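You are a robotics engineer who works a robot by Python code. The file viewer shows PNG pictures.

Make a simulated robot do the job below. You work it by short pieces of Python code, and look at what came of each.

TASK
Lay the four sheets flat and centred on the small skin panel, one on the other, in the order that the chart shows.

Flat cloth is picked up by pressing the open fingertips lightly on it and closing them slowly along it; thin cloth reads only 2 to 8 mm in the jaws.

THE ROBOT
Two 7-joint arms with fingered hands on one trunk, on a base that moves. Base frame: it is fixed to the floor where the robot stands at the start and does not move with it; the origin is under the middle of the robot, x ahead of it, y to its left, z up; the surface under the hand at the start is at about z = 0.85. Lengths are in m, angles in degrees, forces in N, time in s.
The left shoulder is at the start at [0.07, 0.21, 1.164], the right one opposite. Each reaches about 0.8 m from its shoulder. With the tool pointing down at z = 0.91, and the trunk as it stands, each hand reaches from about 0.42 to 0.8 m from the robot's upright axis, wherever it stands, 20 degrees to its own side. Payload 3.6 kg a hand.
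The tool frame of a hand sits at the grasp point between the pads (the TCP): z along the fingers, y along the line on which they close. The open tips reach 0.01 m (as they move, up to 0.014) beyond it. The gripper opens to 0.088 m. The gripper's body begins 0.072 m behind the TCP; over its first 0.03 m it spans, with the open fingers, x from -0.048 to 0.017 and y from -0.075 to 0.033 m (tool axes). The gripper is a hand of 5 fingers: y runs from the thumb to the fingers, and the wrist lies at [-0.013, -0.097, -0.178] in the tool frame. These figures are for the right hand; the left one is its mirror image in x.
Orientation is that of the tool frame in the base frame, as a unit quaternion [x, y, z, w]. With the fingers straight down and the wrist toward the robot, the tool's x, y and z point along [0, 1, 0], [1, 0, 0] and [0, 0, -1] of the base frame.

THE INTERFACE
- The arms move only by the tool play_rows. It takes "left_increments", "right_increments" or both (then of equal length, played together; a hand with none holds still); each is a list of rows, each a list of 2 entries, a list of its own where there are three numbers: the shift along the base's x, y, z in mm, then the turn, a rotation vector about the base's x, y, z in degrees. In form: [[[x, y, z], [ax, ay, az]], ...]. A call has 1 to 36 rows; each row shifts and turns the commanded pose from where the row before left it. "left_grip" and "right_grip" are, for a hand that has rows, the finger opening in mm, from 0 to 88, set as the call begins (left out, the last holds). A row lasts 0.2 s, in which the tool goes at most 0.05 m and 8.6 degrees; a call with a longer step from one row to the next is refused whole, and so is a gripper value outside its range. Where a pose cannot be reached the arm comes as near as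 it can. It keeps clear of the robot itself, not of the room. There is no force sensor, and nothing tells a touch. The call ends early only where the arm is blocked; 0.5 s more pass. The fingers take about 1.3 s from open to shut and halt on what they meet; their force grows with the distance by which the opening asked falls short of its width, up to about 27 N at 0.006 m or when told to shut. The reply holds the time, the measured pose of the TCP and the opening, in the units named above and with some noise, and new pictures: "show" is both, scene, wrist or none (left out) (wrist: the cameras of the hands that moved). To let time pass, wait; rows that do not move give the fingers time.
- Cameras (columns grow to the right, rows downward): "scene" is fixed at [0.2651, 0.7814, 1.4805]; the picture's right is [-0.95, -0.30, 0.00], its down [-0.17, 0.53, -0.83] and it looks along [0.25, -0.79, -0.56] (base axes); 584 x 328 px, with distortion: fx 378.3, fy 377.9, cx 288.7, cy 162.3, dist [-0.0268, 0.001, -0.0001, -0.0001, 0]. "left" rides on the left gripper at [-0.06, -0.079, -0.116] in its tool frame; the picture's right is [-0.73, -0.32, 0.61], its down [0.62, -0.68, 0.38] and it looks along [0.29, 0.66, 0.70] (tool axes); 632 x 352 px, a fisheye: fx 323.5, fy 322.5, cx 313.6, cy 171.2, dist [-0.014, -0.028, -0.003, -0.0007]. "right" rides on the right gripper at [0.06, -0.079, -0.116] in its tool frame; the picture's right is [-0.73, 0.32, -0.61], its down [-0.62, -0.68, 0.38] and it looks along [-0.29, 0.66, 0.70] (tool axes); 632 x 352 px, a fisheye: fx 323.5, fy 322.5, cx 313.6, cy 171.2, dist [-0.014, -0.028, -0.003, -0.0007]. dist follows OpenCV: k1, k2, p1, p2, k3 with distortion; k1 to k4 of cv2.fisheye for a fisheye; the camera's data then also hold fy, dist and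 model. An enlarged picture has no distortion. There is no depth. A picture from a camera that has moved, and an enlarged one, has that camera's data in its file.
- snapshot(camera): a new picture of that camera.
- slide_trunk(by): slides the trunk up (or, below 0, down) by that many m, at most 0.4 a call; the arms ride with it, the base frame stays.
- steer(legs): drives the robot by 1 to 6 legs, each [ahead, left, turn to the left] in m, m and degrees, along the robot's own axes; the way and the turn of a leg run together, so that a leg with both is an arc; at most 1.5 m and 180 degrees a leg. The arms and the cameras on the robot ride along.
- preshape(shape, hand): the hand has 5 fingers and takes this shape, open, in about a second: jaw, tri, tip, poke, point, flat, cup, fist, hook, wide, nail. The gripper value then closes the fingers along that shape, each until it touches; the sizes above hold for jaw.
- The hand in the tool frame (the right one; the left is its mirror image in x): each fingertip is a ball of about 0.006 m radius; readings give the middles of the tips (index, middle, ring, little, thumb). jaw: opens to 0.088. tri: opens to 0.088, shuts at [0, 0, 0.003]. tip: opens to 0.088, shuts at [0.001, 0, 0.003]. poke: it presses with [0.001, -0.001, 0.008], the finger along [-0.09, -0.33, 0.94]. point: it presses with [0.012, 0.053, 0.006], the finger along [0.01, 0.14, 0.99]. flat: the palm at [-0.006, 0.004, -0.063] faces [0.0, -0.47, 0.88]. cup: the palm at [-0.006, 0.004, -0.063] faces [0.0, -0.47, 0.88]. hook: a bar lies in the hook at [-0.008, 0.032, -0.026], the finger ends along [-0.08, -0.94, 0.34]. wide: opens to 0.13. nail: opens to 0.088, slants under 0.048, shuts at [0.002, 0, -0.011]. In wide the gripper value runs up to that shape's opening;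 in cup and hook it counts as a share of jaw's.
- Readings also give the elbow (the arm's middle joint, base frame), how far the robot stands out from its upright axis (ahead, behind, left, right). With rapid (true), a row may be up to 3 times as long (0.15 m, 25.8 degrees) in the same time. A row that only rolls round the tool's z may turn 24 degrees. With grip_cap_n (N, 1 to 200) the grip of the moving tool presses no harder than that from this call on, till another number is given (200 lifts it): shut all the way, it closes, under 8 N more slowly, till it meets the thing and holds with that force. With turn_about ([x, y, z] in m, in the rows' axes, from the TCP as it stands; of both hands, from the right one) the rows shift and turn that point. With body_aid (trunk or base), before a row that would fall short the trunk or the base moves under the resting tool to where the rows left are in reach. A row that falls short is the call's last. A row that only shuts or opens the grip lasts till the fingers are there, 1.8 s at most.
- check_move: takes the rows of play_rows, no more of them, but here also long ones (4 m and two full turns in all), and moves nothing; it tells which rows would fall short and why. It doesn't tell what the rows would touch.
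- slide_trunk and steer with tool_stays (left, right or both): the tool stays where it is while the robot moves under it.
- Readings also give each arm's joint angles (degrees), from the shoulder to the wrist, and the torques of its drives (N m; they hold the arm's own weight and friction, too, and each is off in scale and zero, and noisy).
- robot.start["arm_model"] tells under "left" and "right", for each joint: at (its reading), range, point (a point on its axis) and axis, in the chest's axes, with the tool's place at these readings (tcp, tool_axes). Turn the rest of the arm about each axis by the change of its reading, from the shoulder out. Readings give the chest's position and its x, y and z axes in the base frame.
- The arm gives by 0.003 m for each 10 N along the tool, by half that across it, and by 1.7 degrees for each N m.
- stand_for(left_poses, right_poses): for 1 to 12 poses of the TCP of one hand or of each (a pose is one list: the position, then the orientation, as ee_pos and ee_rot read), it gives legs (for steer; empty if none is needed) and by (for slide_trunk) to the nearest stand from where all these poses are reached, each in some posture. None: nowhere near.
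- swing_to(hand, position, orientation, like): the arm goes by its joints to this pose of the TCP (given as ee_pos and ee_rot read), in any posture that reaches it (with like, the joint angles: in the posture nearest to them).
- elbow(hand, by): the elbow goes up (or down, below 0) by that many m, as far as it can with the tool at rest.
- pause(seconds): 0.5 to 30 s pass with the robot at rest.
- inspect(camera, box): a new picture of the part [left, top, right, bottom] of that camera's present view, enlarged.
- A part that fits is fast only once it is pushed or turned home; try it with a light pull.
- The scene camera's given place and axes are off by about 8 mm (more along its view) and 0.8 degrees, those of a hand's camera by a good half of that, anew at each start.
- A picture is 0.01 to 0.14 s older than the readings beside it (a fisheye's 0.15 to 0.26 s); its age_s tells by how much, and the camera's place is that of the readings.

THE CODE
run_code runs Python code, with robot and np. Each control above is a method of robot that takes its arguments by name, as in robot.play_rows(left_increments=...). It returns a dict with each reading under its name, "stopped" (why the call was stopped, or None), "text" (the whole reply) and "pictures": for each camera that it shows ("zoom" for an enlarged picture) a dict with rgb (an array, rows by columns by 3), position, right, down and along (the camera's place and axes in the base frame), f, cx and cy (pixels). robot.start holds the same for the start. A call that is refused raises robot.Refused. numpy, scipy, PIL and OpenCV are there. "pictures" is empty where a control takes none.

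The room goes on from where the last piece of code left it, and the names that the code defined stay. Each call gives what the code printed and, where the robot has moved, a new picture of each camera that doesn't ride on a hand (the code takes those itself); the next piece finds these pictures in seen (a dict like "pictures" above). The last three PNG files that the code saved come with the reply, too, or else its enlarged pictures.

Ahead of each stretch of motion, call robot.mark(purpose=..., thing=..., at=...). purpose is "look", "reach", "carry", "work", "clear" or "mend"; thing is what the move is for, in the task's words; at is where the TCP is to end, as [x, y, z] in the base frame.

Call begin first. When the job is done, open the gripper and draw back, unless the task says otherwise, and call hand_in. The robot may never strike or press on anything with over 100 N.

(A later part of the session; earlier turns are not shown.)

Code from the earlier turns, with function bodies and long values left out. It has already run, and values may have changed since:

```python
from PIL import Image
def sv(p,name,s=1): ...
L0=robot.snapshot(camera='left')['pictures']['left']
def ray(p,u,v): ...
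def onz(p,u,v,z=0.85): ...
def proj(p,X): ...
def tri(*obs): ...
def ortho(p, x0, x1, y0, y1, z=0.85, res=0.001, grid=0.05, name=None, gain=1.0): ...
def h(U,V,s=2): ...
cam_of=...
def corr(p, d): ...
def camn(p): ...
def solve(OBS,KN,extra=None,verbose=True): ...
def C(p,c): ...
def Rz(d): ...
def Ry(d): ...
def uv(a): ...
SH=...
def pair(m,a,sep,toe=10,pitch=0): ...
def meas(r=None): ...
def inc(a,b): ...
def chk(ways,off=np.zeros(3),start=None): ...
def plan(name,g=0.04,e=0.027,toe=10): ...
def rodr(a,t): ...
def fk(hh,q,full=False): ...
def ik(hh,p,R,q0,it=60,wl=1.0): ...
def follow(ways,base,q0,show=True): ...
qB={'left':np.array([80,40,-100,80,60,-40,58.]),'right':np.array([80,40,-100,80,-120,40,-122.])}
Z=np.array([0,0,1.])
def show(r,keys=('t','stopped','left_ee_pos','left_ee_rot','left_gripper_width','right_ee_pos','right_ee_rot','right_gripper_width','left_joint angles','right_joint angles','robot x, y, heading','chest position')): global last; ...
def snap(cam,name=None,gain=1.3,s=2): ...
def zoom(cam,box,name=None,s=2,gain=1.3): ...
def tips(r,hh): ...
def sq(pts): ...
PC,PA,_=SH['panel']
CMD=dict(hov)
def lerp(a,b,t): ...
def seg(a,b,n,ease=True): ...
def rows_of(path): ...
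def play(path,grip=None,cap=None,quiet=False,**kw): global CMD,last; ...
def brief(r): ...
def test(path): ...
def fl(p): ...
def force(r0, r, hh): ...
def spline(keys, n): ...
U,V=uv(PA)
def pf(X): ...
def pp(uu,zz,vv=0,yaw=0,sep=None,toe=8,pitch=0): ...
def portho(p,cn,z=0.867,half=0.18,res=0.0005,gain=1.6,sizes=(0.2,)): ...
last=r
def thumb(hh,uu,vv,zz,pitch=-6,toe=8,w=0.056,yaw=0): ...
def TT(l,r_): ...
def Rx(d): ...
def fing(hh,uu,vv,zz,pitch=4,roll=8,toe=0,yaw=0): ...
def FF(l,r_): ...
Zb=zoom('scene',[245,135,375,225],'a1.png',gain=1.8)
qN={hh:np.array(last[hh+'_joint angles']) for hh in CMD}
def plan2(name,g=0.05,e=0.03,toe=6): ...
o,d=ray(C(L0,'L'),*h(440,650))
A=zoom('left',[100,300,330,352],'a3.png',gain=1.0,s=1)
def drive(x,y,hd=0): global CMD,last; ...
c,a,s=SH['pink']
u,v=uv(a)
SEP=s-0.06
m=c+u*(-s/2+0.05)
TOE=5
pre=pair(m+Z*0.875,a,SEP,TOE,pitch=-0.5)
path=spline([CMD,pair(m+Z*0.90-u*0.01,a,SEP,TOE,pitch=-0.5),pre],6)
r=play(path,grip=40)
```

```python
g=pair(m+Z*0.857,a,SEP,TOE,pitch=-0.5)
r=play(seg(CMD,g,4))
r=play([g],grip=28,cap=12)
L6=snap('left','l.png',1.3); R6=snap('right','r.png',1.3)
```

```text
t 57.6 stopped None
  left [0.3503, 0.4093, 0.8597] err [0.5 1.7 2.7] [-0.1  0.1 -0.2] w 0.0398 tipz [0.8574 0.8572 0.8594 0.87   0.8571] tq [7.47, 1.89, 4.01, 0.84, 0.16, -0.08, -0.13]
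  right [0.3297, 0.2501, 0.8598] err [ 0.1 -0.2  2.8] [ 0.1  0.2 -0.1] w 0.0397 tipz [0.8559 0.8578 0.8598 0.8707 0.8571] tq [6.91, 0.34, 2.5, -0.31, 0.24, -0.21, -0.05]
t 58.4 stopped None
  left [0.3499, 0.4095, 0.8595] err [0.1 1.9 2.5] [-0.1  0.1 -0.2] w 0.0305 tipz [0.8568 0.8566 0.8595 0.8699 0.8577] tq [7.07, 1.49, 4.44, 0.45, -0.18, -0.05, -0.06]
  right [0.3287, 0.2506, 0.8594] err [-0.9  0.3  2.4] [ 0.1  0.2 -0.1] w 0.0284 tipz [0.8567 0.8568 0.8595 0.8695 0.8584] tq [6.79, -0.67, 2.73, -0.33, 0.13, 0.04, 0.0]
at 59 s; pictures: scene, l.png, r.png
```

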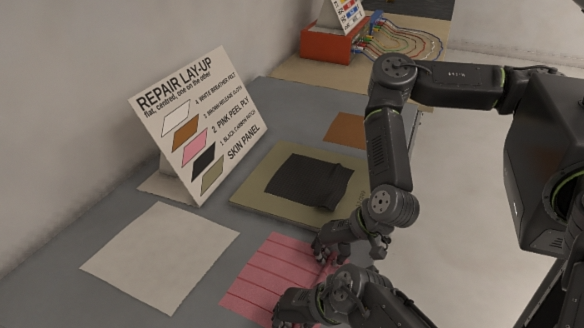

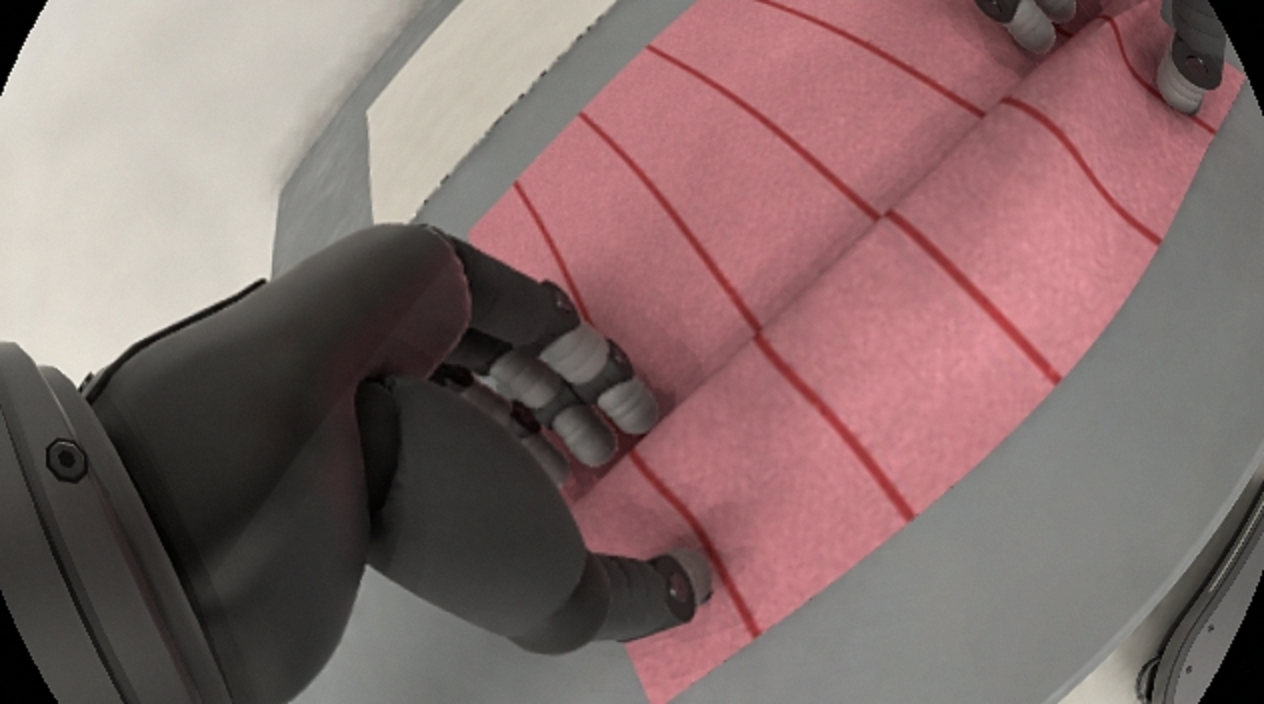

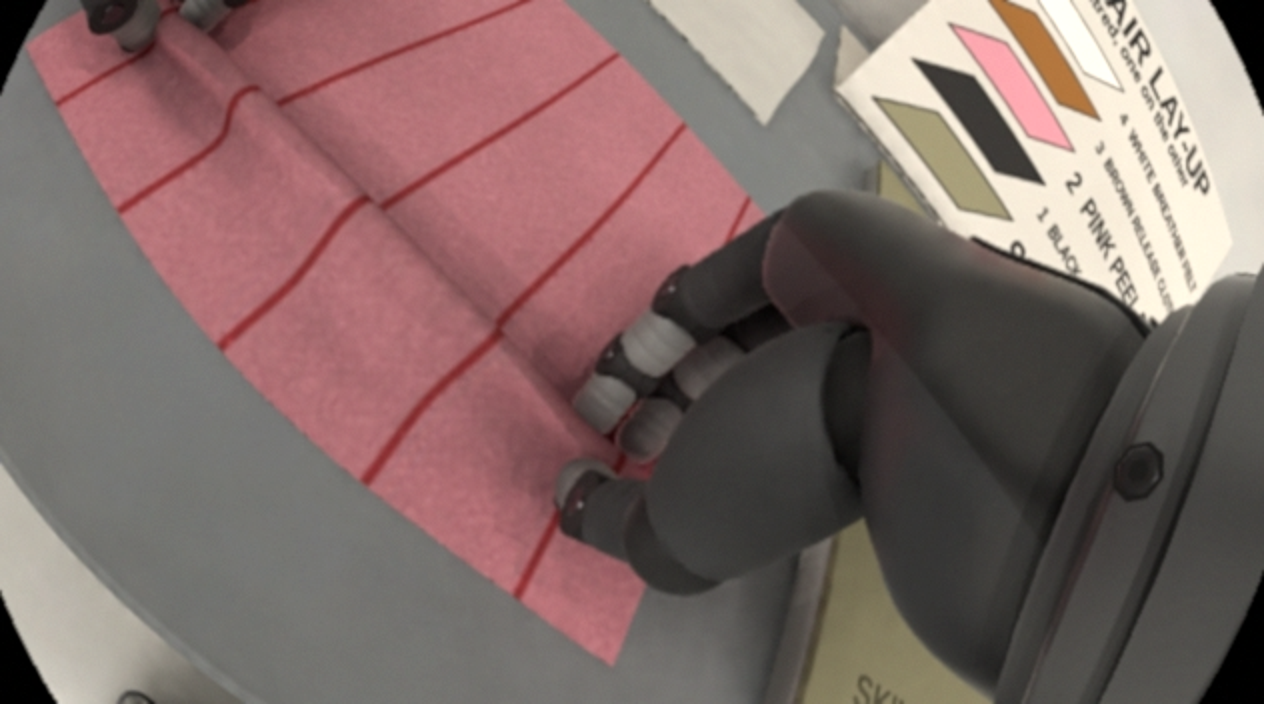

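```python
r=play([g]*3,grip=0,cap=8)
print(r['left_fingertips'],r['right_fingertips'])
L6=snap('left','l.png',1.3); R6=snap('right','r.png',1.3)
```

```text
t 60.5 stopped None
  left [0.3506, 0.4094, 0.8589] err [0.8 1.8 1.9] [-0.  -0.1 -0.2] w 0.0099 tipz [0.8566 0.8566 0.859  0.8688 0.8592] tq [7.78, 2.76, 4.77, 1.28, 0.08, -0.14, -0.16]
  right [0.3277, 0.2513, 0.8588] err [-1.9  1.   1.8] [-0.  -0.1 -0.1] w 0.0117 tipz [0.8575 0.8574 0.8588 0.869  0.8583] tq [6.78, 0.17, 2.68, 0.08, 0.5, -0.05, -0.06]
[[-0.0056, 0.007, 0.0024], [0.0094, 0.0074, 0.0024], [0.0227, 0.0058, 0.0], [0.0361, 0.0072, -0.0098], [-0.0005, -0.0051, -0.0004]] [[0.0048, 0.0077, 0.0014], [-0.0093, 0.0091, 0.0015], [-0.0233, 0.0071, 0.0001], [-0.0361, 0.0075, -0.0101], [0.002, -0.0037, 0.0005]]
at 61 s; pictures: scene, l.png, r.png
```

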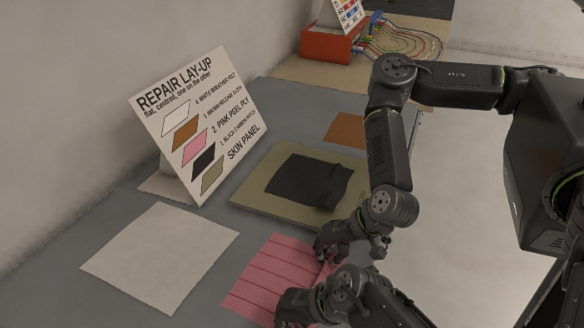

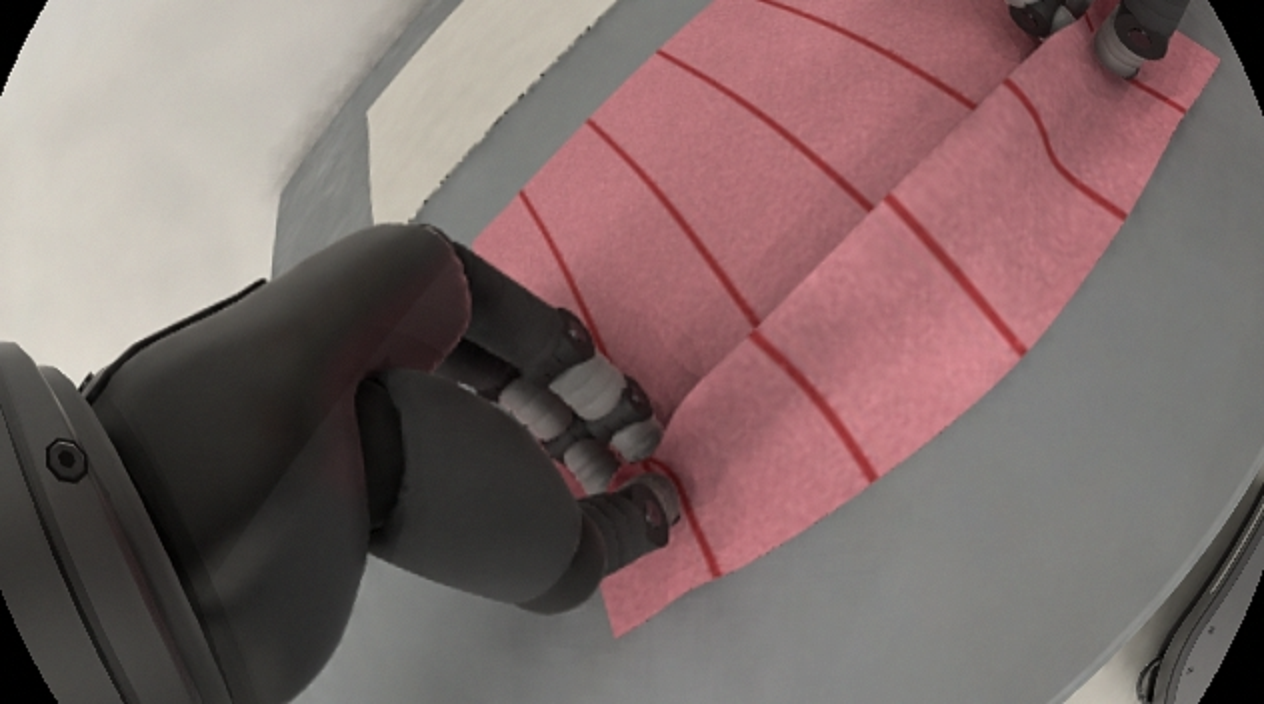

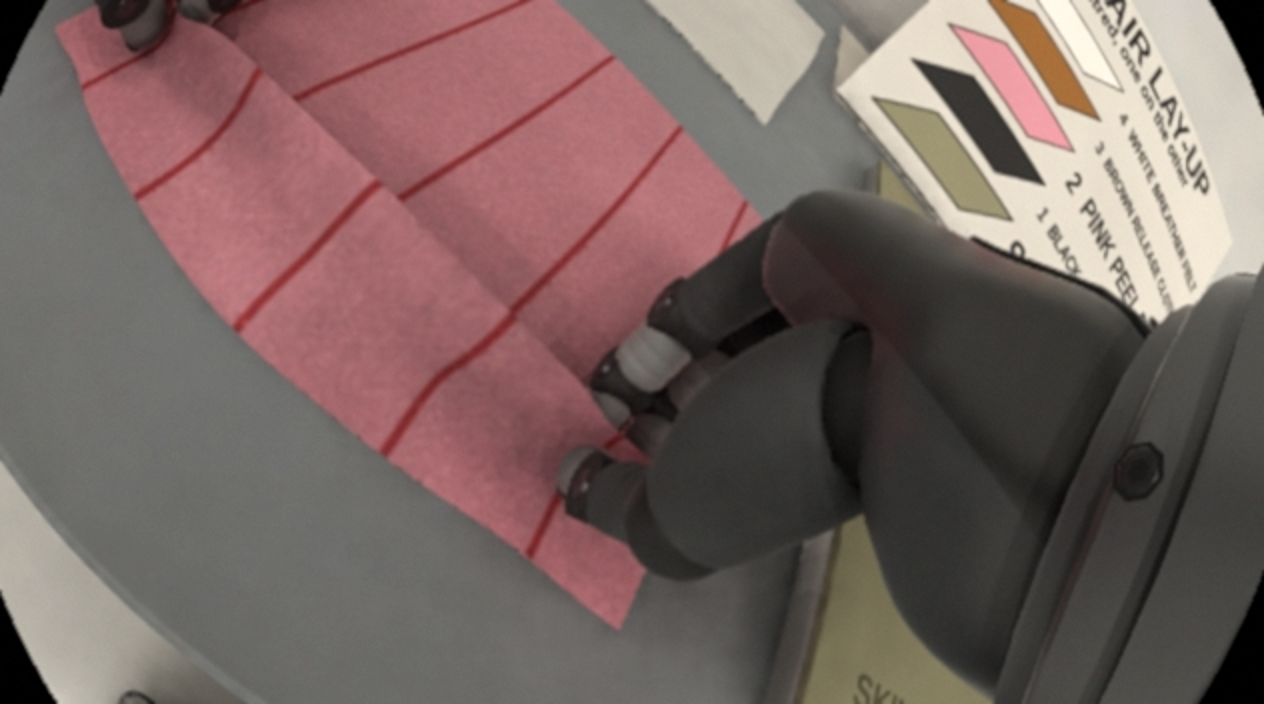

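```python
Zs=zoom('scene',[205,225,365,328],'a1.png',gain=1.4)
robot.mark(purpose='carry',thing='pink peel ply',at=fl(pp(-0.04,0.882)['left'][0]))
up1=pair(m+Z*0.92+u*0.012,a,SEP,TOE)
r=play(spline([CMD,pair(m+Z*0.872,a,SEP,TOE),up1],6))
L6=snap('left','l.png',1.3); R6=snap('right','r.png',1.3)
```

```text
t 62.5 stopped None
  left [0.3623, 0.4077, 0.9192] err [ 0.6  1.6 -0.8] [ 0.   0.3 -0.2] w 0.0056 tipz [0.9159 0.9174 0.919  0.9295 0.9189] tq [10.99, 0.57, 7.75, 1.05, -0.41, 0.27, -0.03]
  right [0.342, 0.2495, 0.9197] err [ 0.5  0.8 -0.3] [-0.2  0.2 -0.1] w 0.0059 tipz [0.9161 0.9186 0.92   0.93   0.9189] tq [8.82, 1.69, 3.96, -1.09, -0.72, 0.1, -0.01]
at 63 s; pictures: scene, a1.png, l.png, r.png
```

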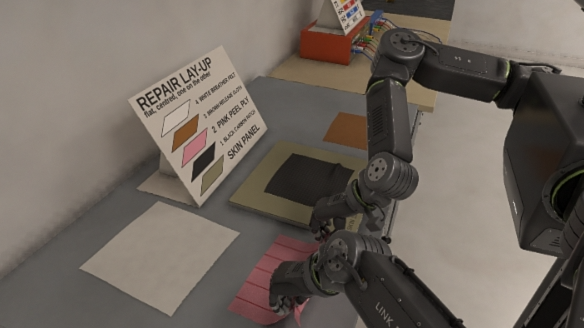

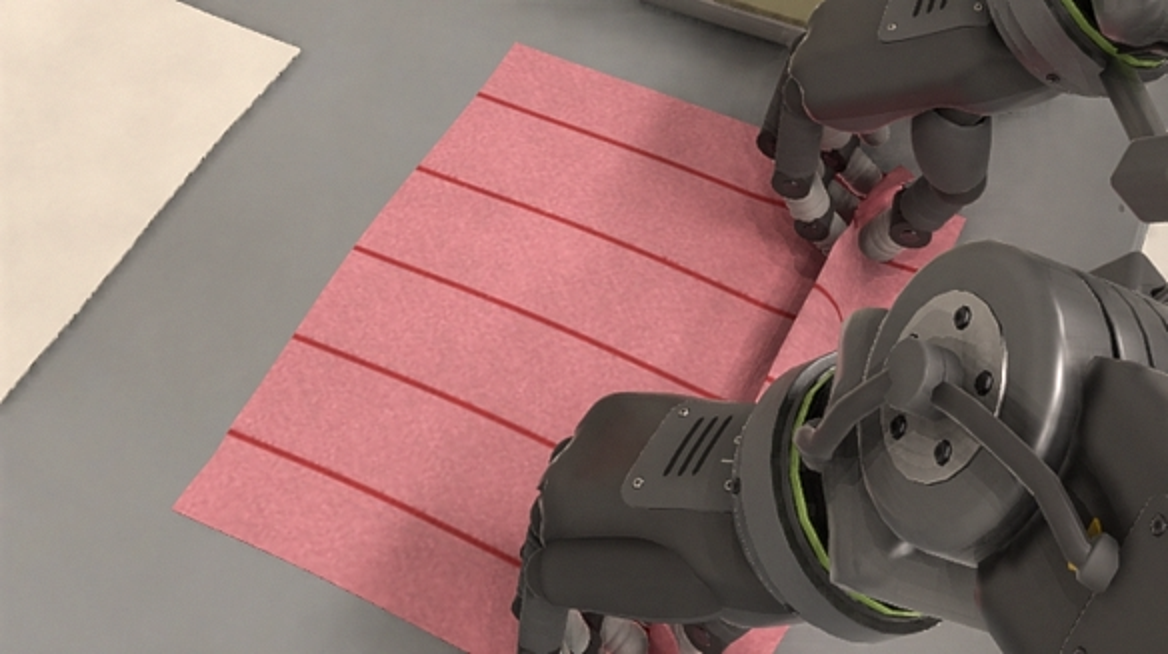

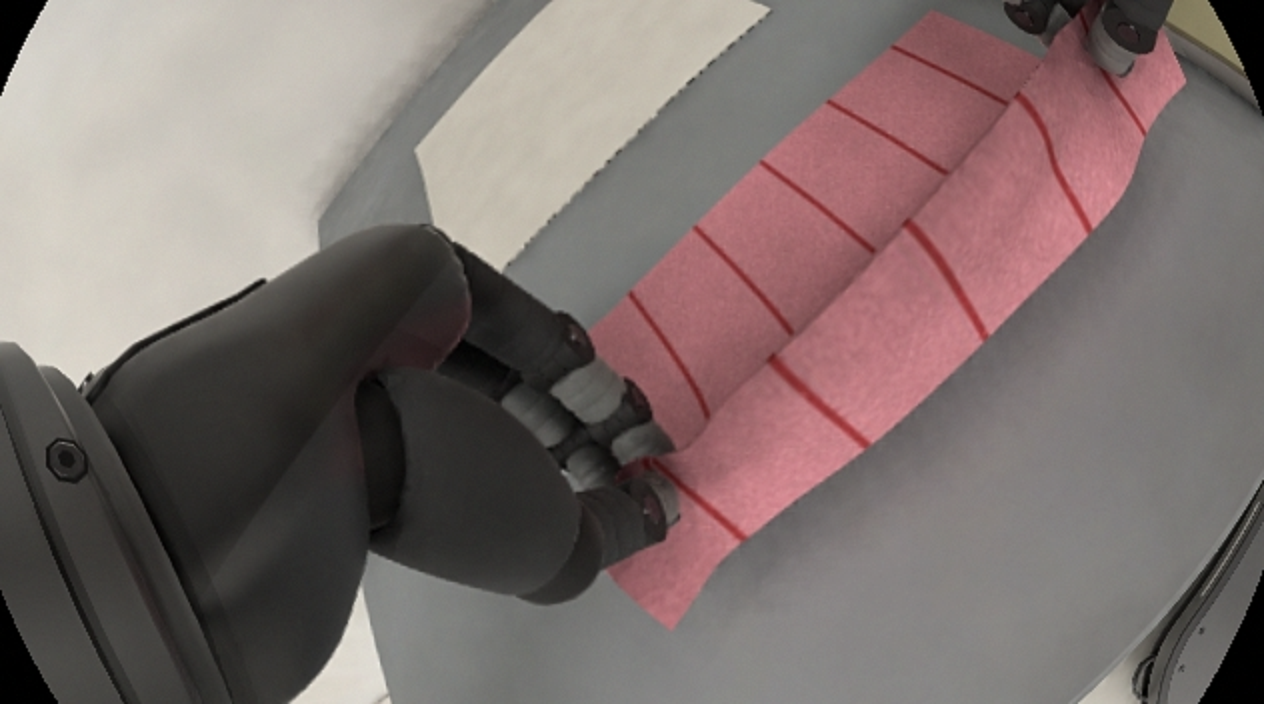

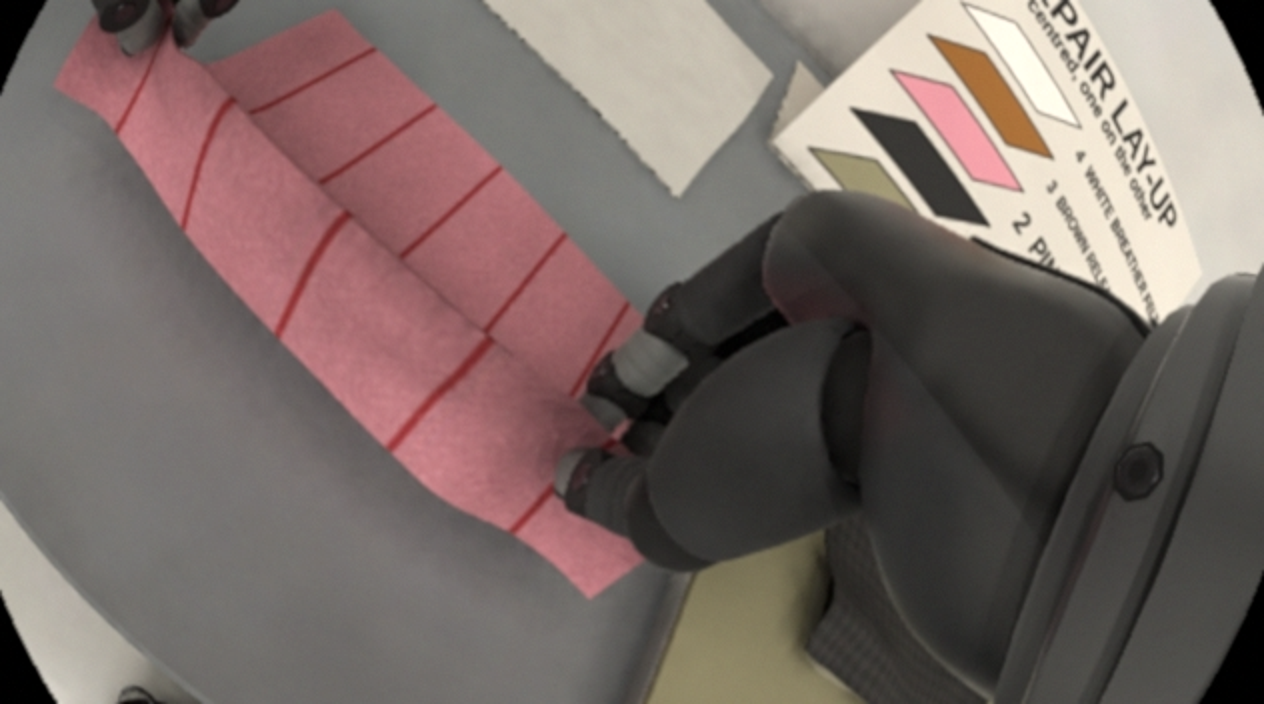

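```python
for q in((515,43),(173,510)):
    X=onz(C(Zs,'S'),*h(*q),z=0.851); print(((X-m)@u).round(4),((X-m)@v).round(4))
k1=pair(m+u*0.05+Z*1.02,a,SEP,TOE)
k2=pair(np.array([0.45,0.23,1.062]),a+1,SEP,TOE)
k3=pp(0.09,1.06,0.06,toe=TOE)
k4=pp(0.12,1.045,0,toe=TOE)
path=spline([CMD,k1,k2,k3,k4],22)
print(test(path))
r=play(path)
L5=snap('left','l.png',1.3); R5=snap('right','r.png',1.3)
Z6=zoom('scene',[205,70,405,240],'a2.png',gain=1.6)
```

```text
0.1475 -0.1133
0.1517 0.1048
every row is in reach

t 70.0 stopped None
  left [0.5647, 0.073, 1.0457] err [0.6 1.5 0.7] [-0.2 -0.1 -0.4] w 0.0034 tipz [1.0424 1.044  1.046  1.055  1.0444] tq [21.85, 1.38, 6.4, -1.06, -0.32, 0.19, -0.03]
  right [0.5503, -0.0859, 1.0471] err [-1.1  0.7  2.1] [-0.1  0.2  0.1] w 0.0058 tipz [1.0436 1.046  1.0473 1.0572 1.0463] tq [9.53, -2.95, 4.37, -2.84, -0.39, -0.5, 0.0]
at 70 s; pictures: scene, l.png, r.png, a2.png
```

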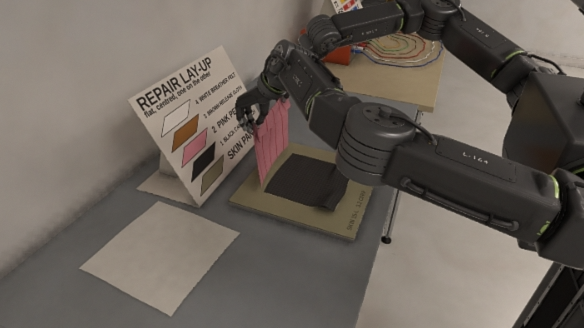

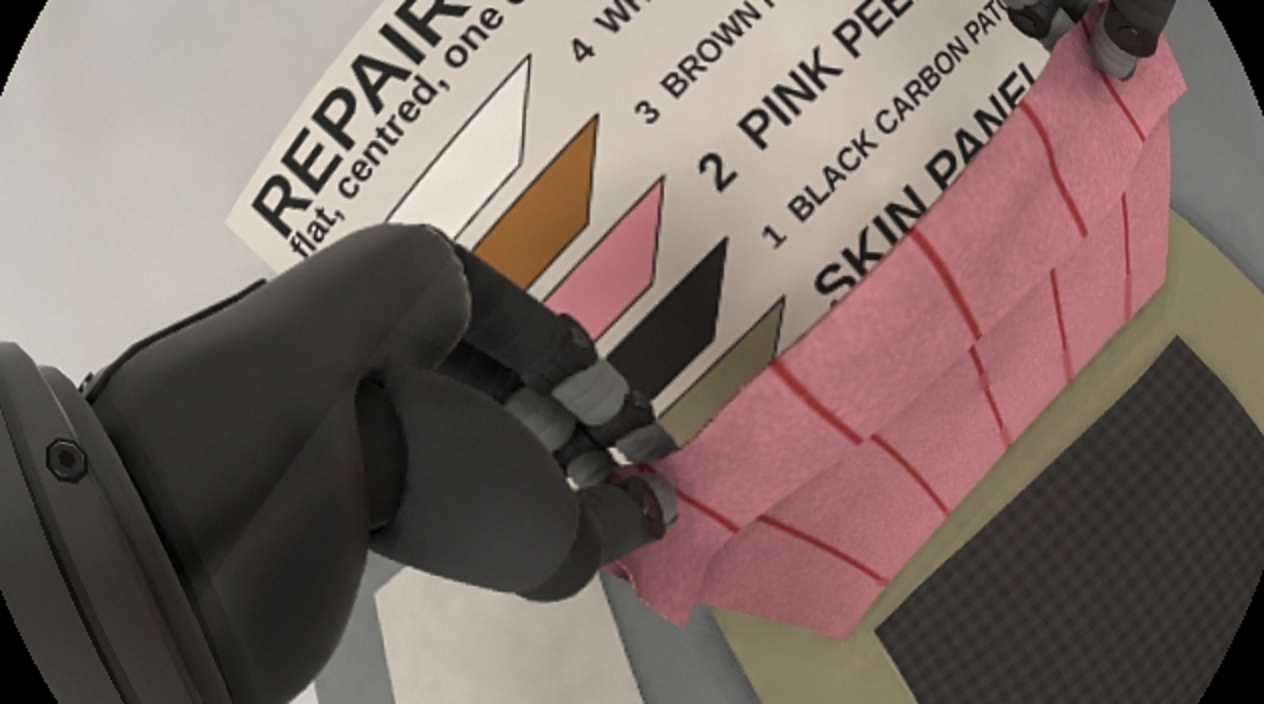

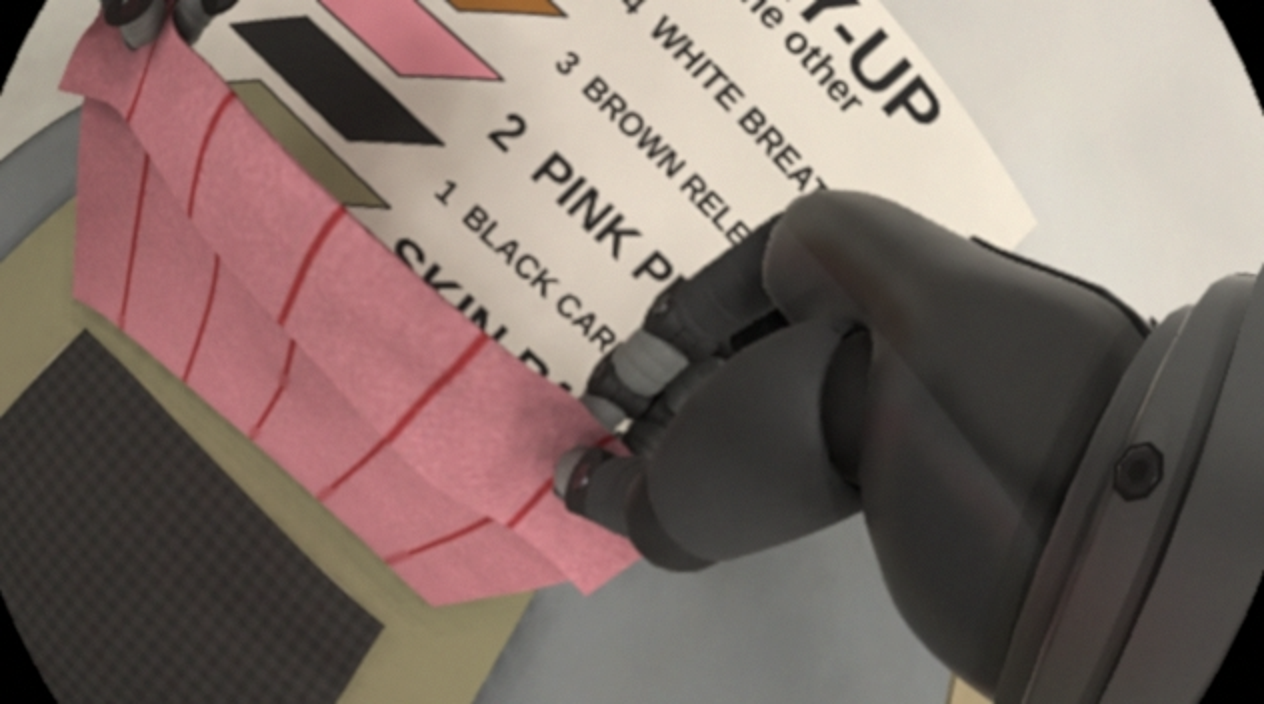

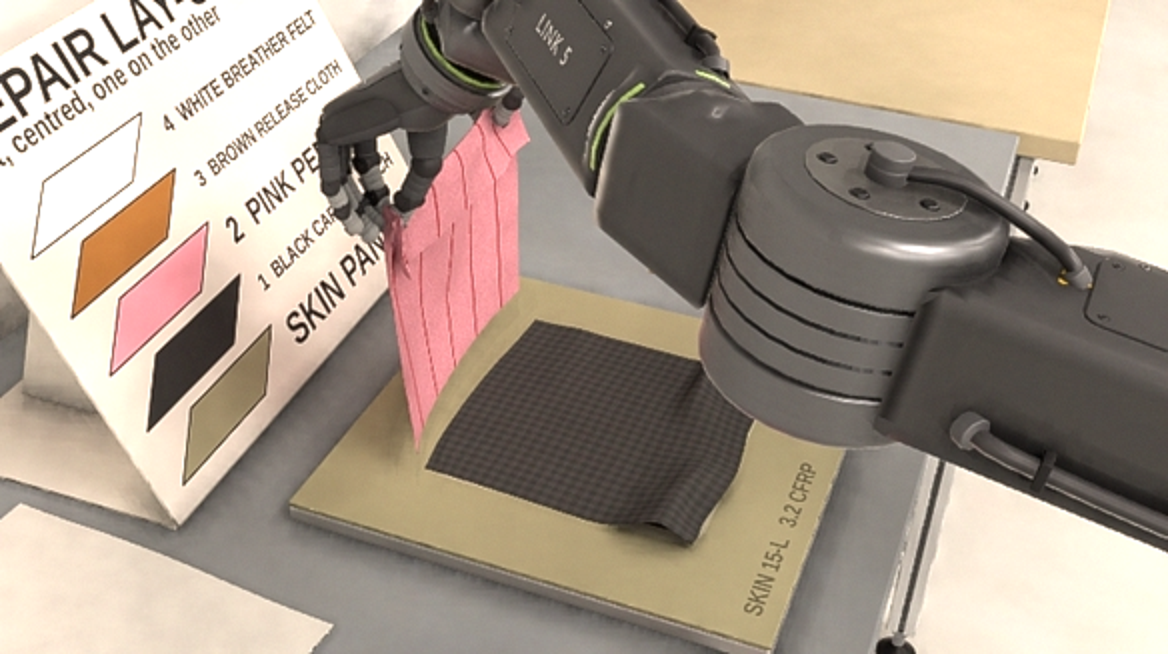

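```python
def T3(*o):
    X,e=tri(*[(C(p,cam_of[id(p)]),*h(a_,b_)) for p,a_,b_ in o]); return pf(X),e
print('bl',T3((L5,846,640),(R5,72,297),(Z6,416,451)))
print('br',T3((L5,1166,281),(R5,437,607),(Z6,519,290)))
print('bm',T3((L5,1008,447),(R5,251,440)))
print('flap l',T3((L5,683,627),(R5,58,89),(Z6,408,278)))
print('flap r',T3((L5,1187,90),(R5,587,597),(Z6,529,141)))
print('flap m',T3((L5,979,337),(R5,281,322)))
print('ridge m',T3((L5,915,230),(R5,343,208)))
print({hh:pf(last[hh+'_ee_pos']) for hh in CMD})
```

```text
bl (array([0.0946, 0.1032, 0.8889]), [0.0006, 0.001, 0.0007])
br (array([ 0.1119, -0.1129,  0.8848]), [0.0007, 0.001, 0.0004])
bm (array([ 0.1174, -0.0028,  0.8786]), [0.0003, 0.0003])
flap l (array([0.0978, 0.1013, 1.0195]), [0.0006, 0.0006, 0.0011])
flap r (array([ 0.1056, -0.1081,  1.0156]), [0.0004, 0.0007, 0.0007])
flap m (array([ 0.1068, -0.0016,  1.0167]), [0.0003, 0.0003])
ridge m (array([ 1.1430e-01, -8.0000e-04,  1.0586e+00]), [0.0006, 0.0006])
{'left': array([0.1205, 0.0808, 1.0457]), 'right': array([ 0.1189, -0.0787,  1.0471])}
at 70 s; pictures: none, as the robot has not moved
```

```python
v0=0.004
keys=[CMD,pp(0.118,1.032,v0,toe=TOE),pp(0.094,1.014,v0,toe=TOE),pp(0.063,0.995,v0,toe=TOE),pp(0.03,0.966,v0,toe=TOE),pp(-0.002,0.937,v0,toe=TOE),pp(-0.031,0.911,v0,toe=TOE)]
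path=spline(keys,17); print(test(path))
r=play(path)
L5=snap('left'); R5=snap('right')
Z6=zoom('scene',[245,135,375,225],'a2.png',gain=1.6)
Image.fromarray(np.hstack([portho(L5,'L',z=0.868,gain=1.3,sizes=(0.219,)),portho(R5,'R',z=0.868,gain=1.3,sizes=(0.219,))])).save('o.png')
```

```text
every row is in reach

t 74.0 stopped None
  left [0.4154, 0.0901, 0.9103] err [ 1.5  2.5 -0.7] [-0.1 -0.2 -0.4] w 0.0034 tipz [0.907  0.9086 0.9107 0.9197 0.909 ] tq [17.57, 0.08, 8.17, -0.16, -0.63, -0.03, -0.02]
  right [0.3997, -0.0694, 0.9107] err [-1.5  1.1 -0.3] [-0.1  0.2  0.1] w 0.0058 tipz [0.9072 0.9096 0.9109 0.9208 0.9099] tq [7.15, -1.92, 4.26, -0.4, -0.73, 0.0, 0.01]
at 74 s; pictures: scene, a2.png, o.png
```

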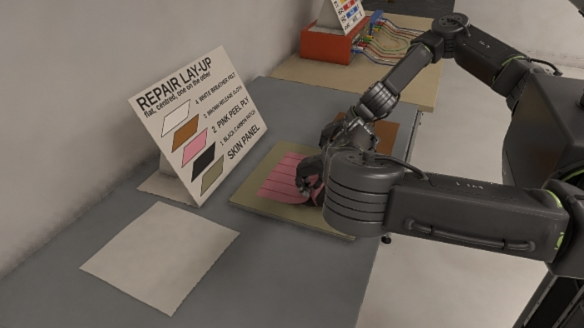

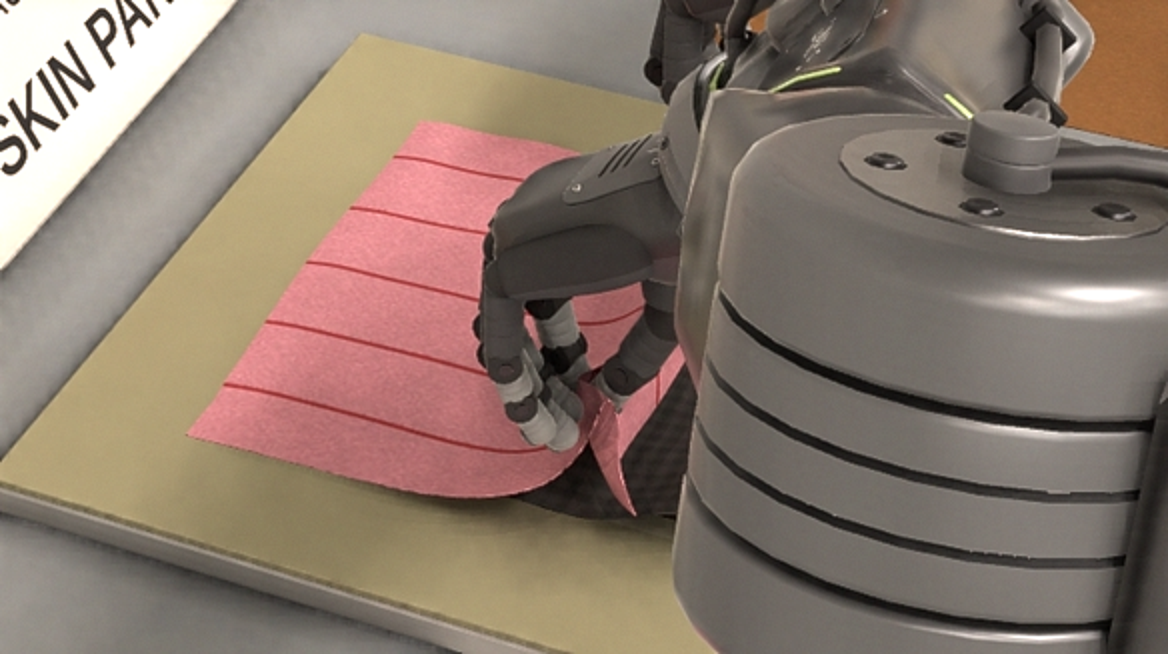

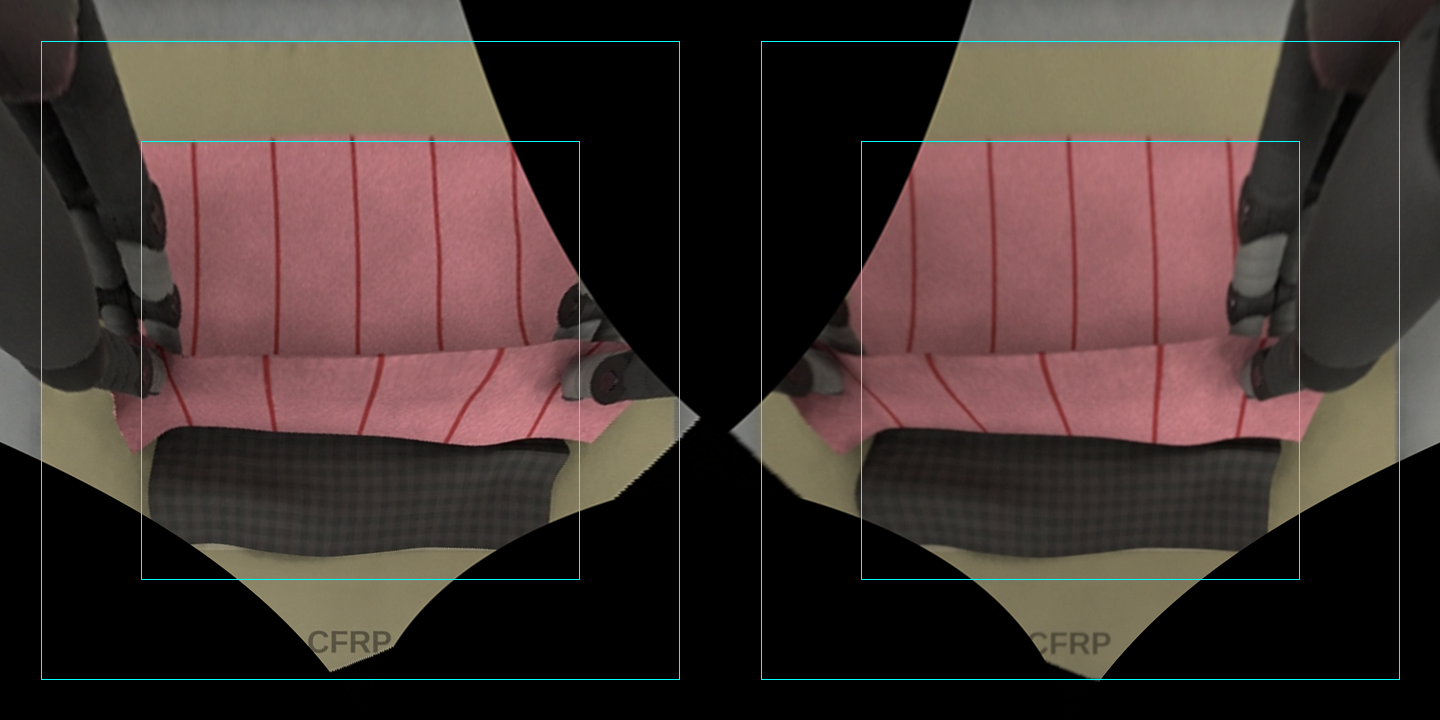

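```python
v0=0.002
keys=[CMD,pp(-0.037,0.902,v0,toe=TOE),pp(-0.032,0.895,v0,toe=TOE),pp(-0.018,0.884,v0,toe=TOE)]
r=play(spline(keys,7))
L5=snap('left','l.png',1.3); R5=snap('right')
Z6=zoom('scene',[245,135,375,225],'a2.png',gain=1.6)
Image.fromarray(np.hstack([portho(L5,'L',z=0.868,gain=1.3,sizes=(0.219,)),portho(R5,'R',z=0.868,gain=1.3,sizes=(0.219,))])).save('o.png')
```

```text
t 75.8 stopped None
  left [0.4279, 0.0871, 0.884] err [1.2 2.5 0. ] [-0.2 -0.1 -0.4] w 0.0034 tipz [0.8807 0.8823 0.8843 0.8933 0.8827] tq [18.07, -0.27, 8.05, -0.79, -0.53, 0.04, -0.07]
  right [0.4126, -0.0716, 0.8847] err [-1.4  1.9  0.7] [-0.   0.3  0.1] w 0.0058 tipz [0.8811 0.8836 0.8849 0.8948 0.8839] tq [7.15, -1.64, 4.16, -0.44, -0.67, -0.16, 0.03]
at 76 s; pictures: scene, l.png, a2.png, o.png
```

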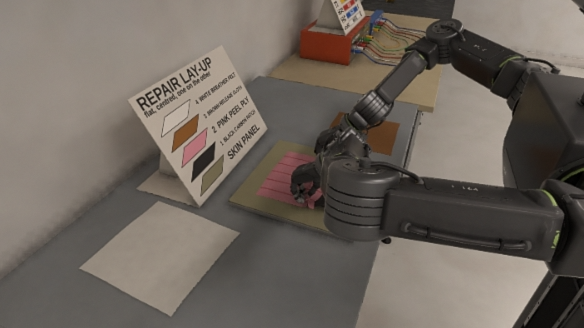

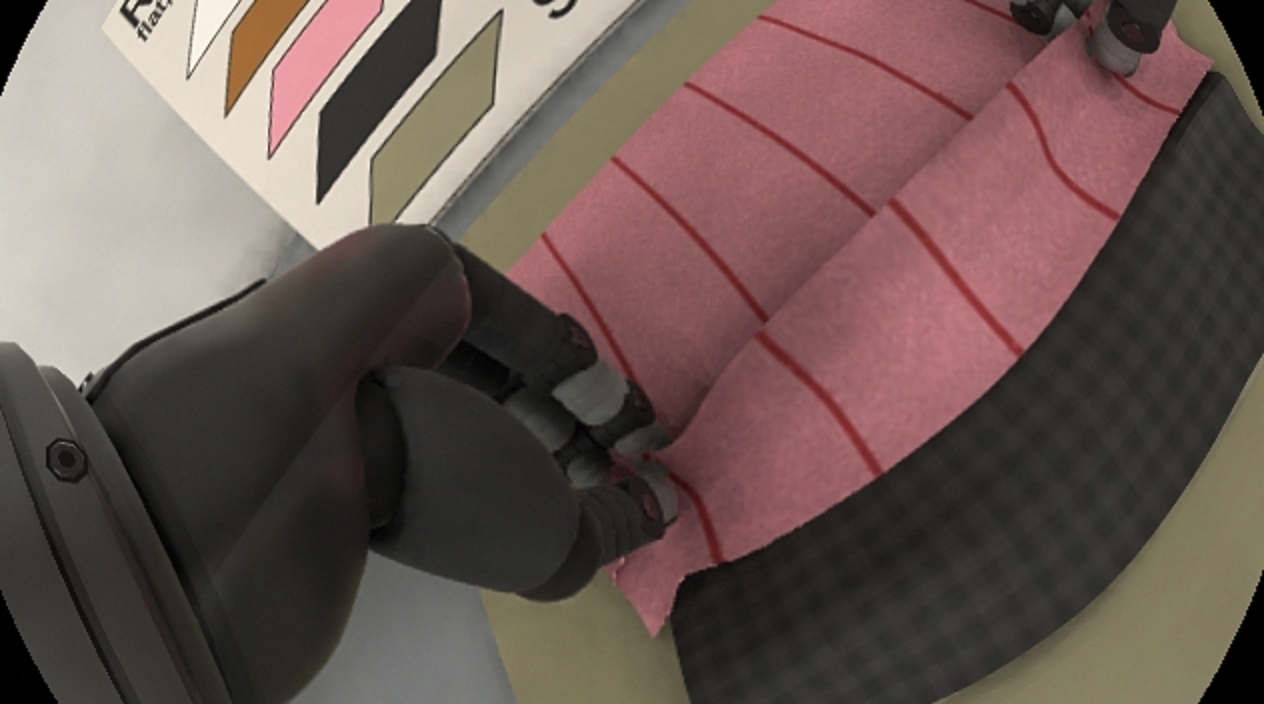

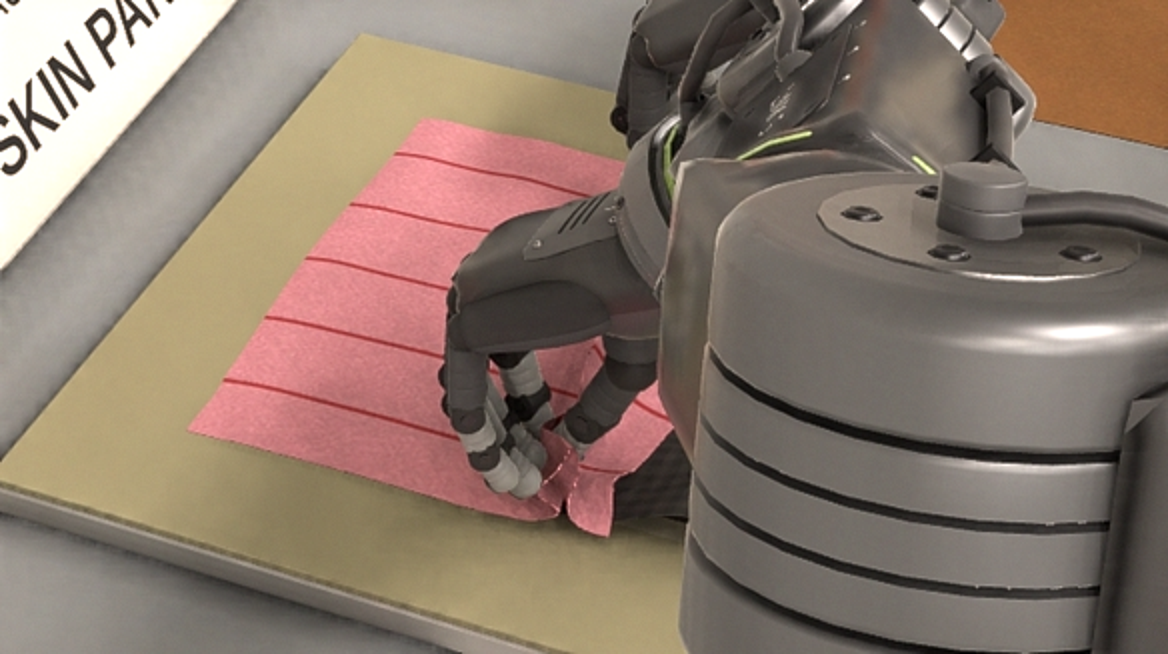

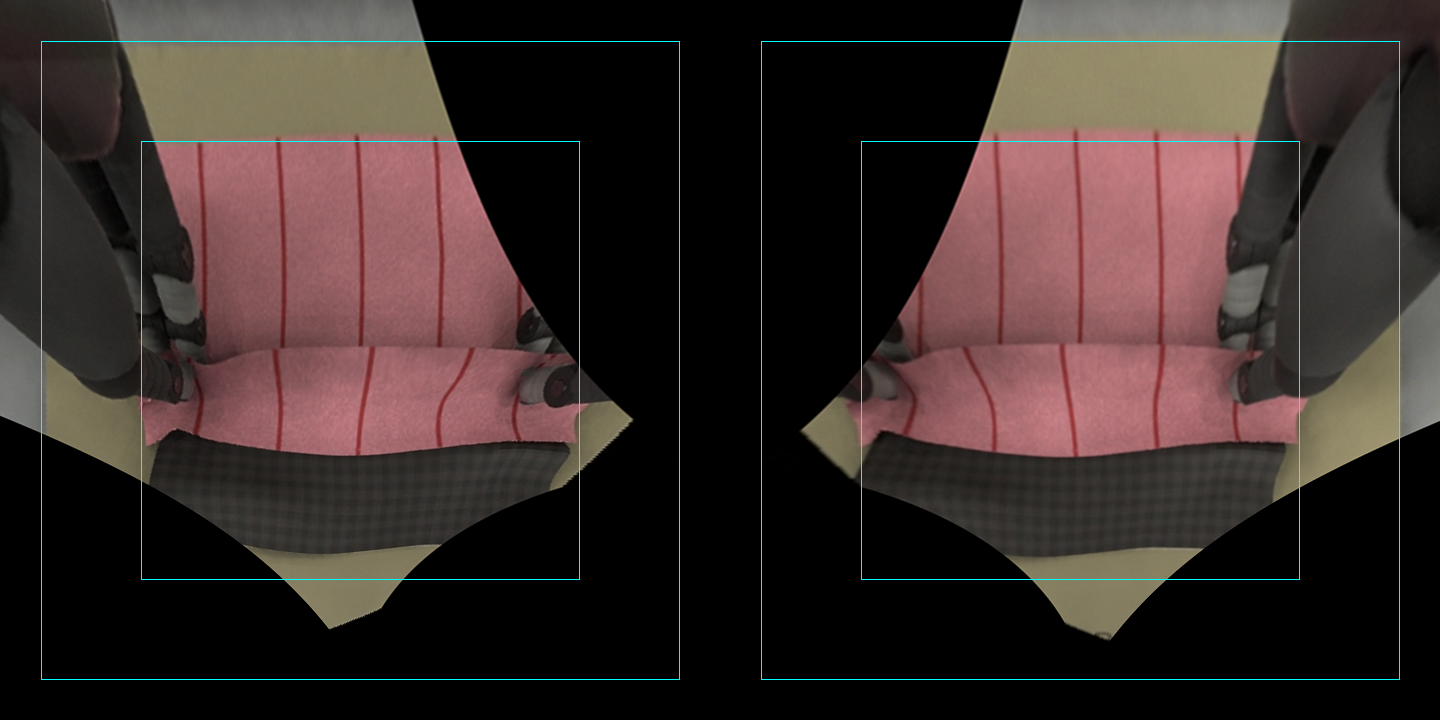

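```python
r=play(seg(CMD,pp(-0.031,0.884,v0,toe=TOE),4))
L5=snap('left','l.png',1.3); R5=snap('right','r.png',1.3)
Image.fromarray(np.hstack([portho(L5,'L',z=0.868,gain=1.3,sizes=(0.219,)),portho(R5,'R',z=0.868,gain=1.3,sizes=(0.219,))])).save('o.png')
```

```text
t 77.1 stopped None
  left [0.415, 0.0883, 0.8843] err [1.3 2.7 0.3] [-0.2 -0.1 -0.4] w 0.0034 tipz [0.881  0.8826 0.8846 0.8936 0.883 ] tq [17.36, 0.05, 8.11, -0.21, -0.4, -0.13, -0.04]
  right [0.4, -0.0731, 0.8849] err [-1.  -0.6  0.9] [-0.   0.3  0.1] w 0.0058 tipz [0.8813 0.8838 0.8851 0.895  0.8841] tq [7.52, -0.91, 4.0, 0.02, -0.48, 0.07, 0.0]
at 77 s; pictures: scene, l.png, r.png, o.png
```

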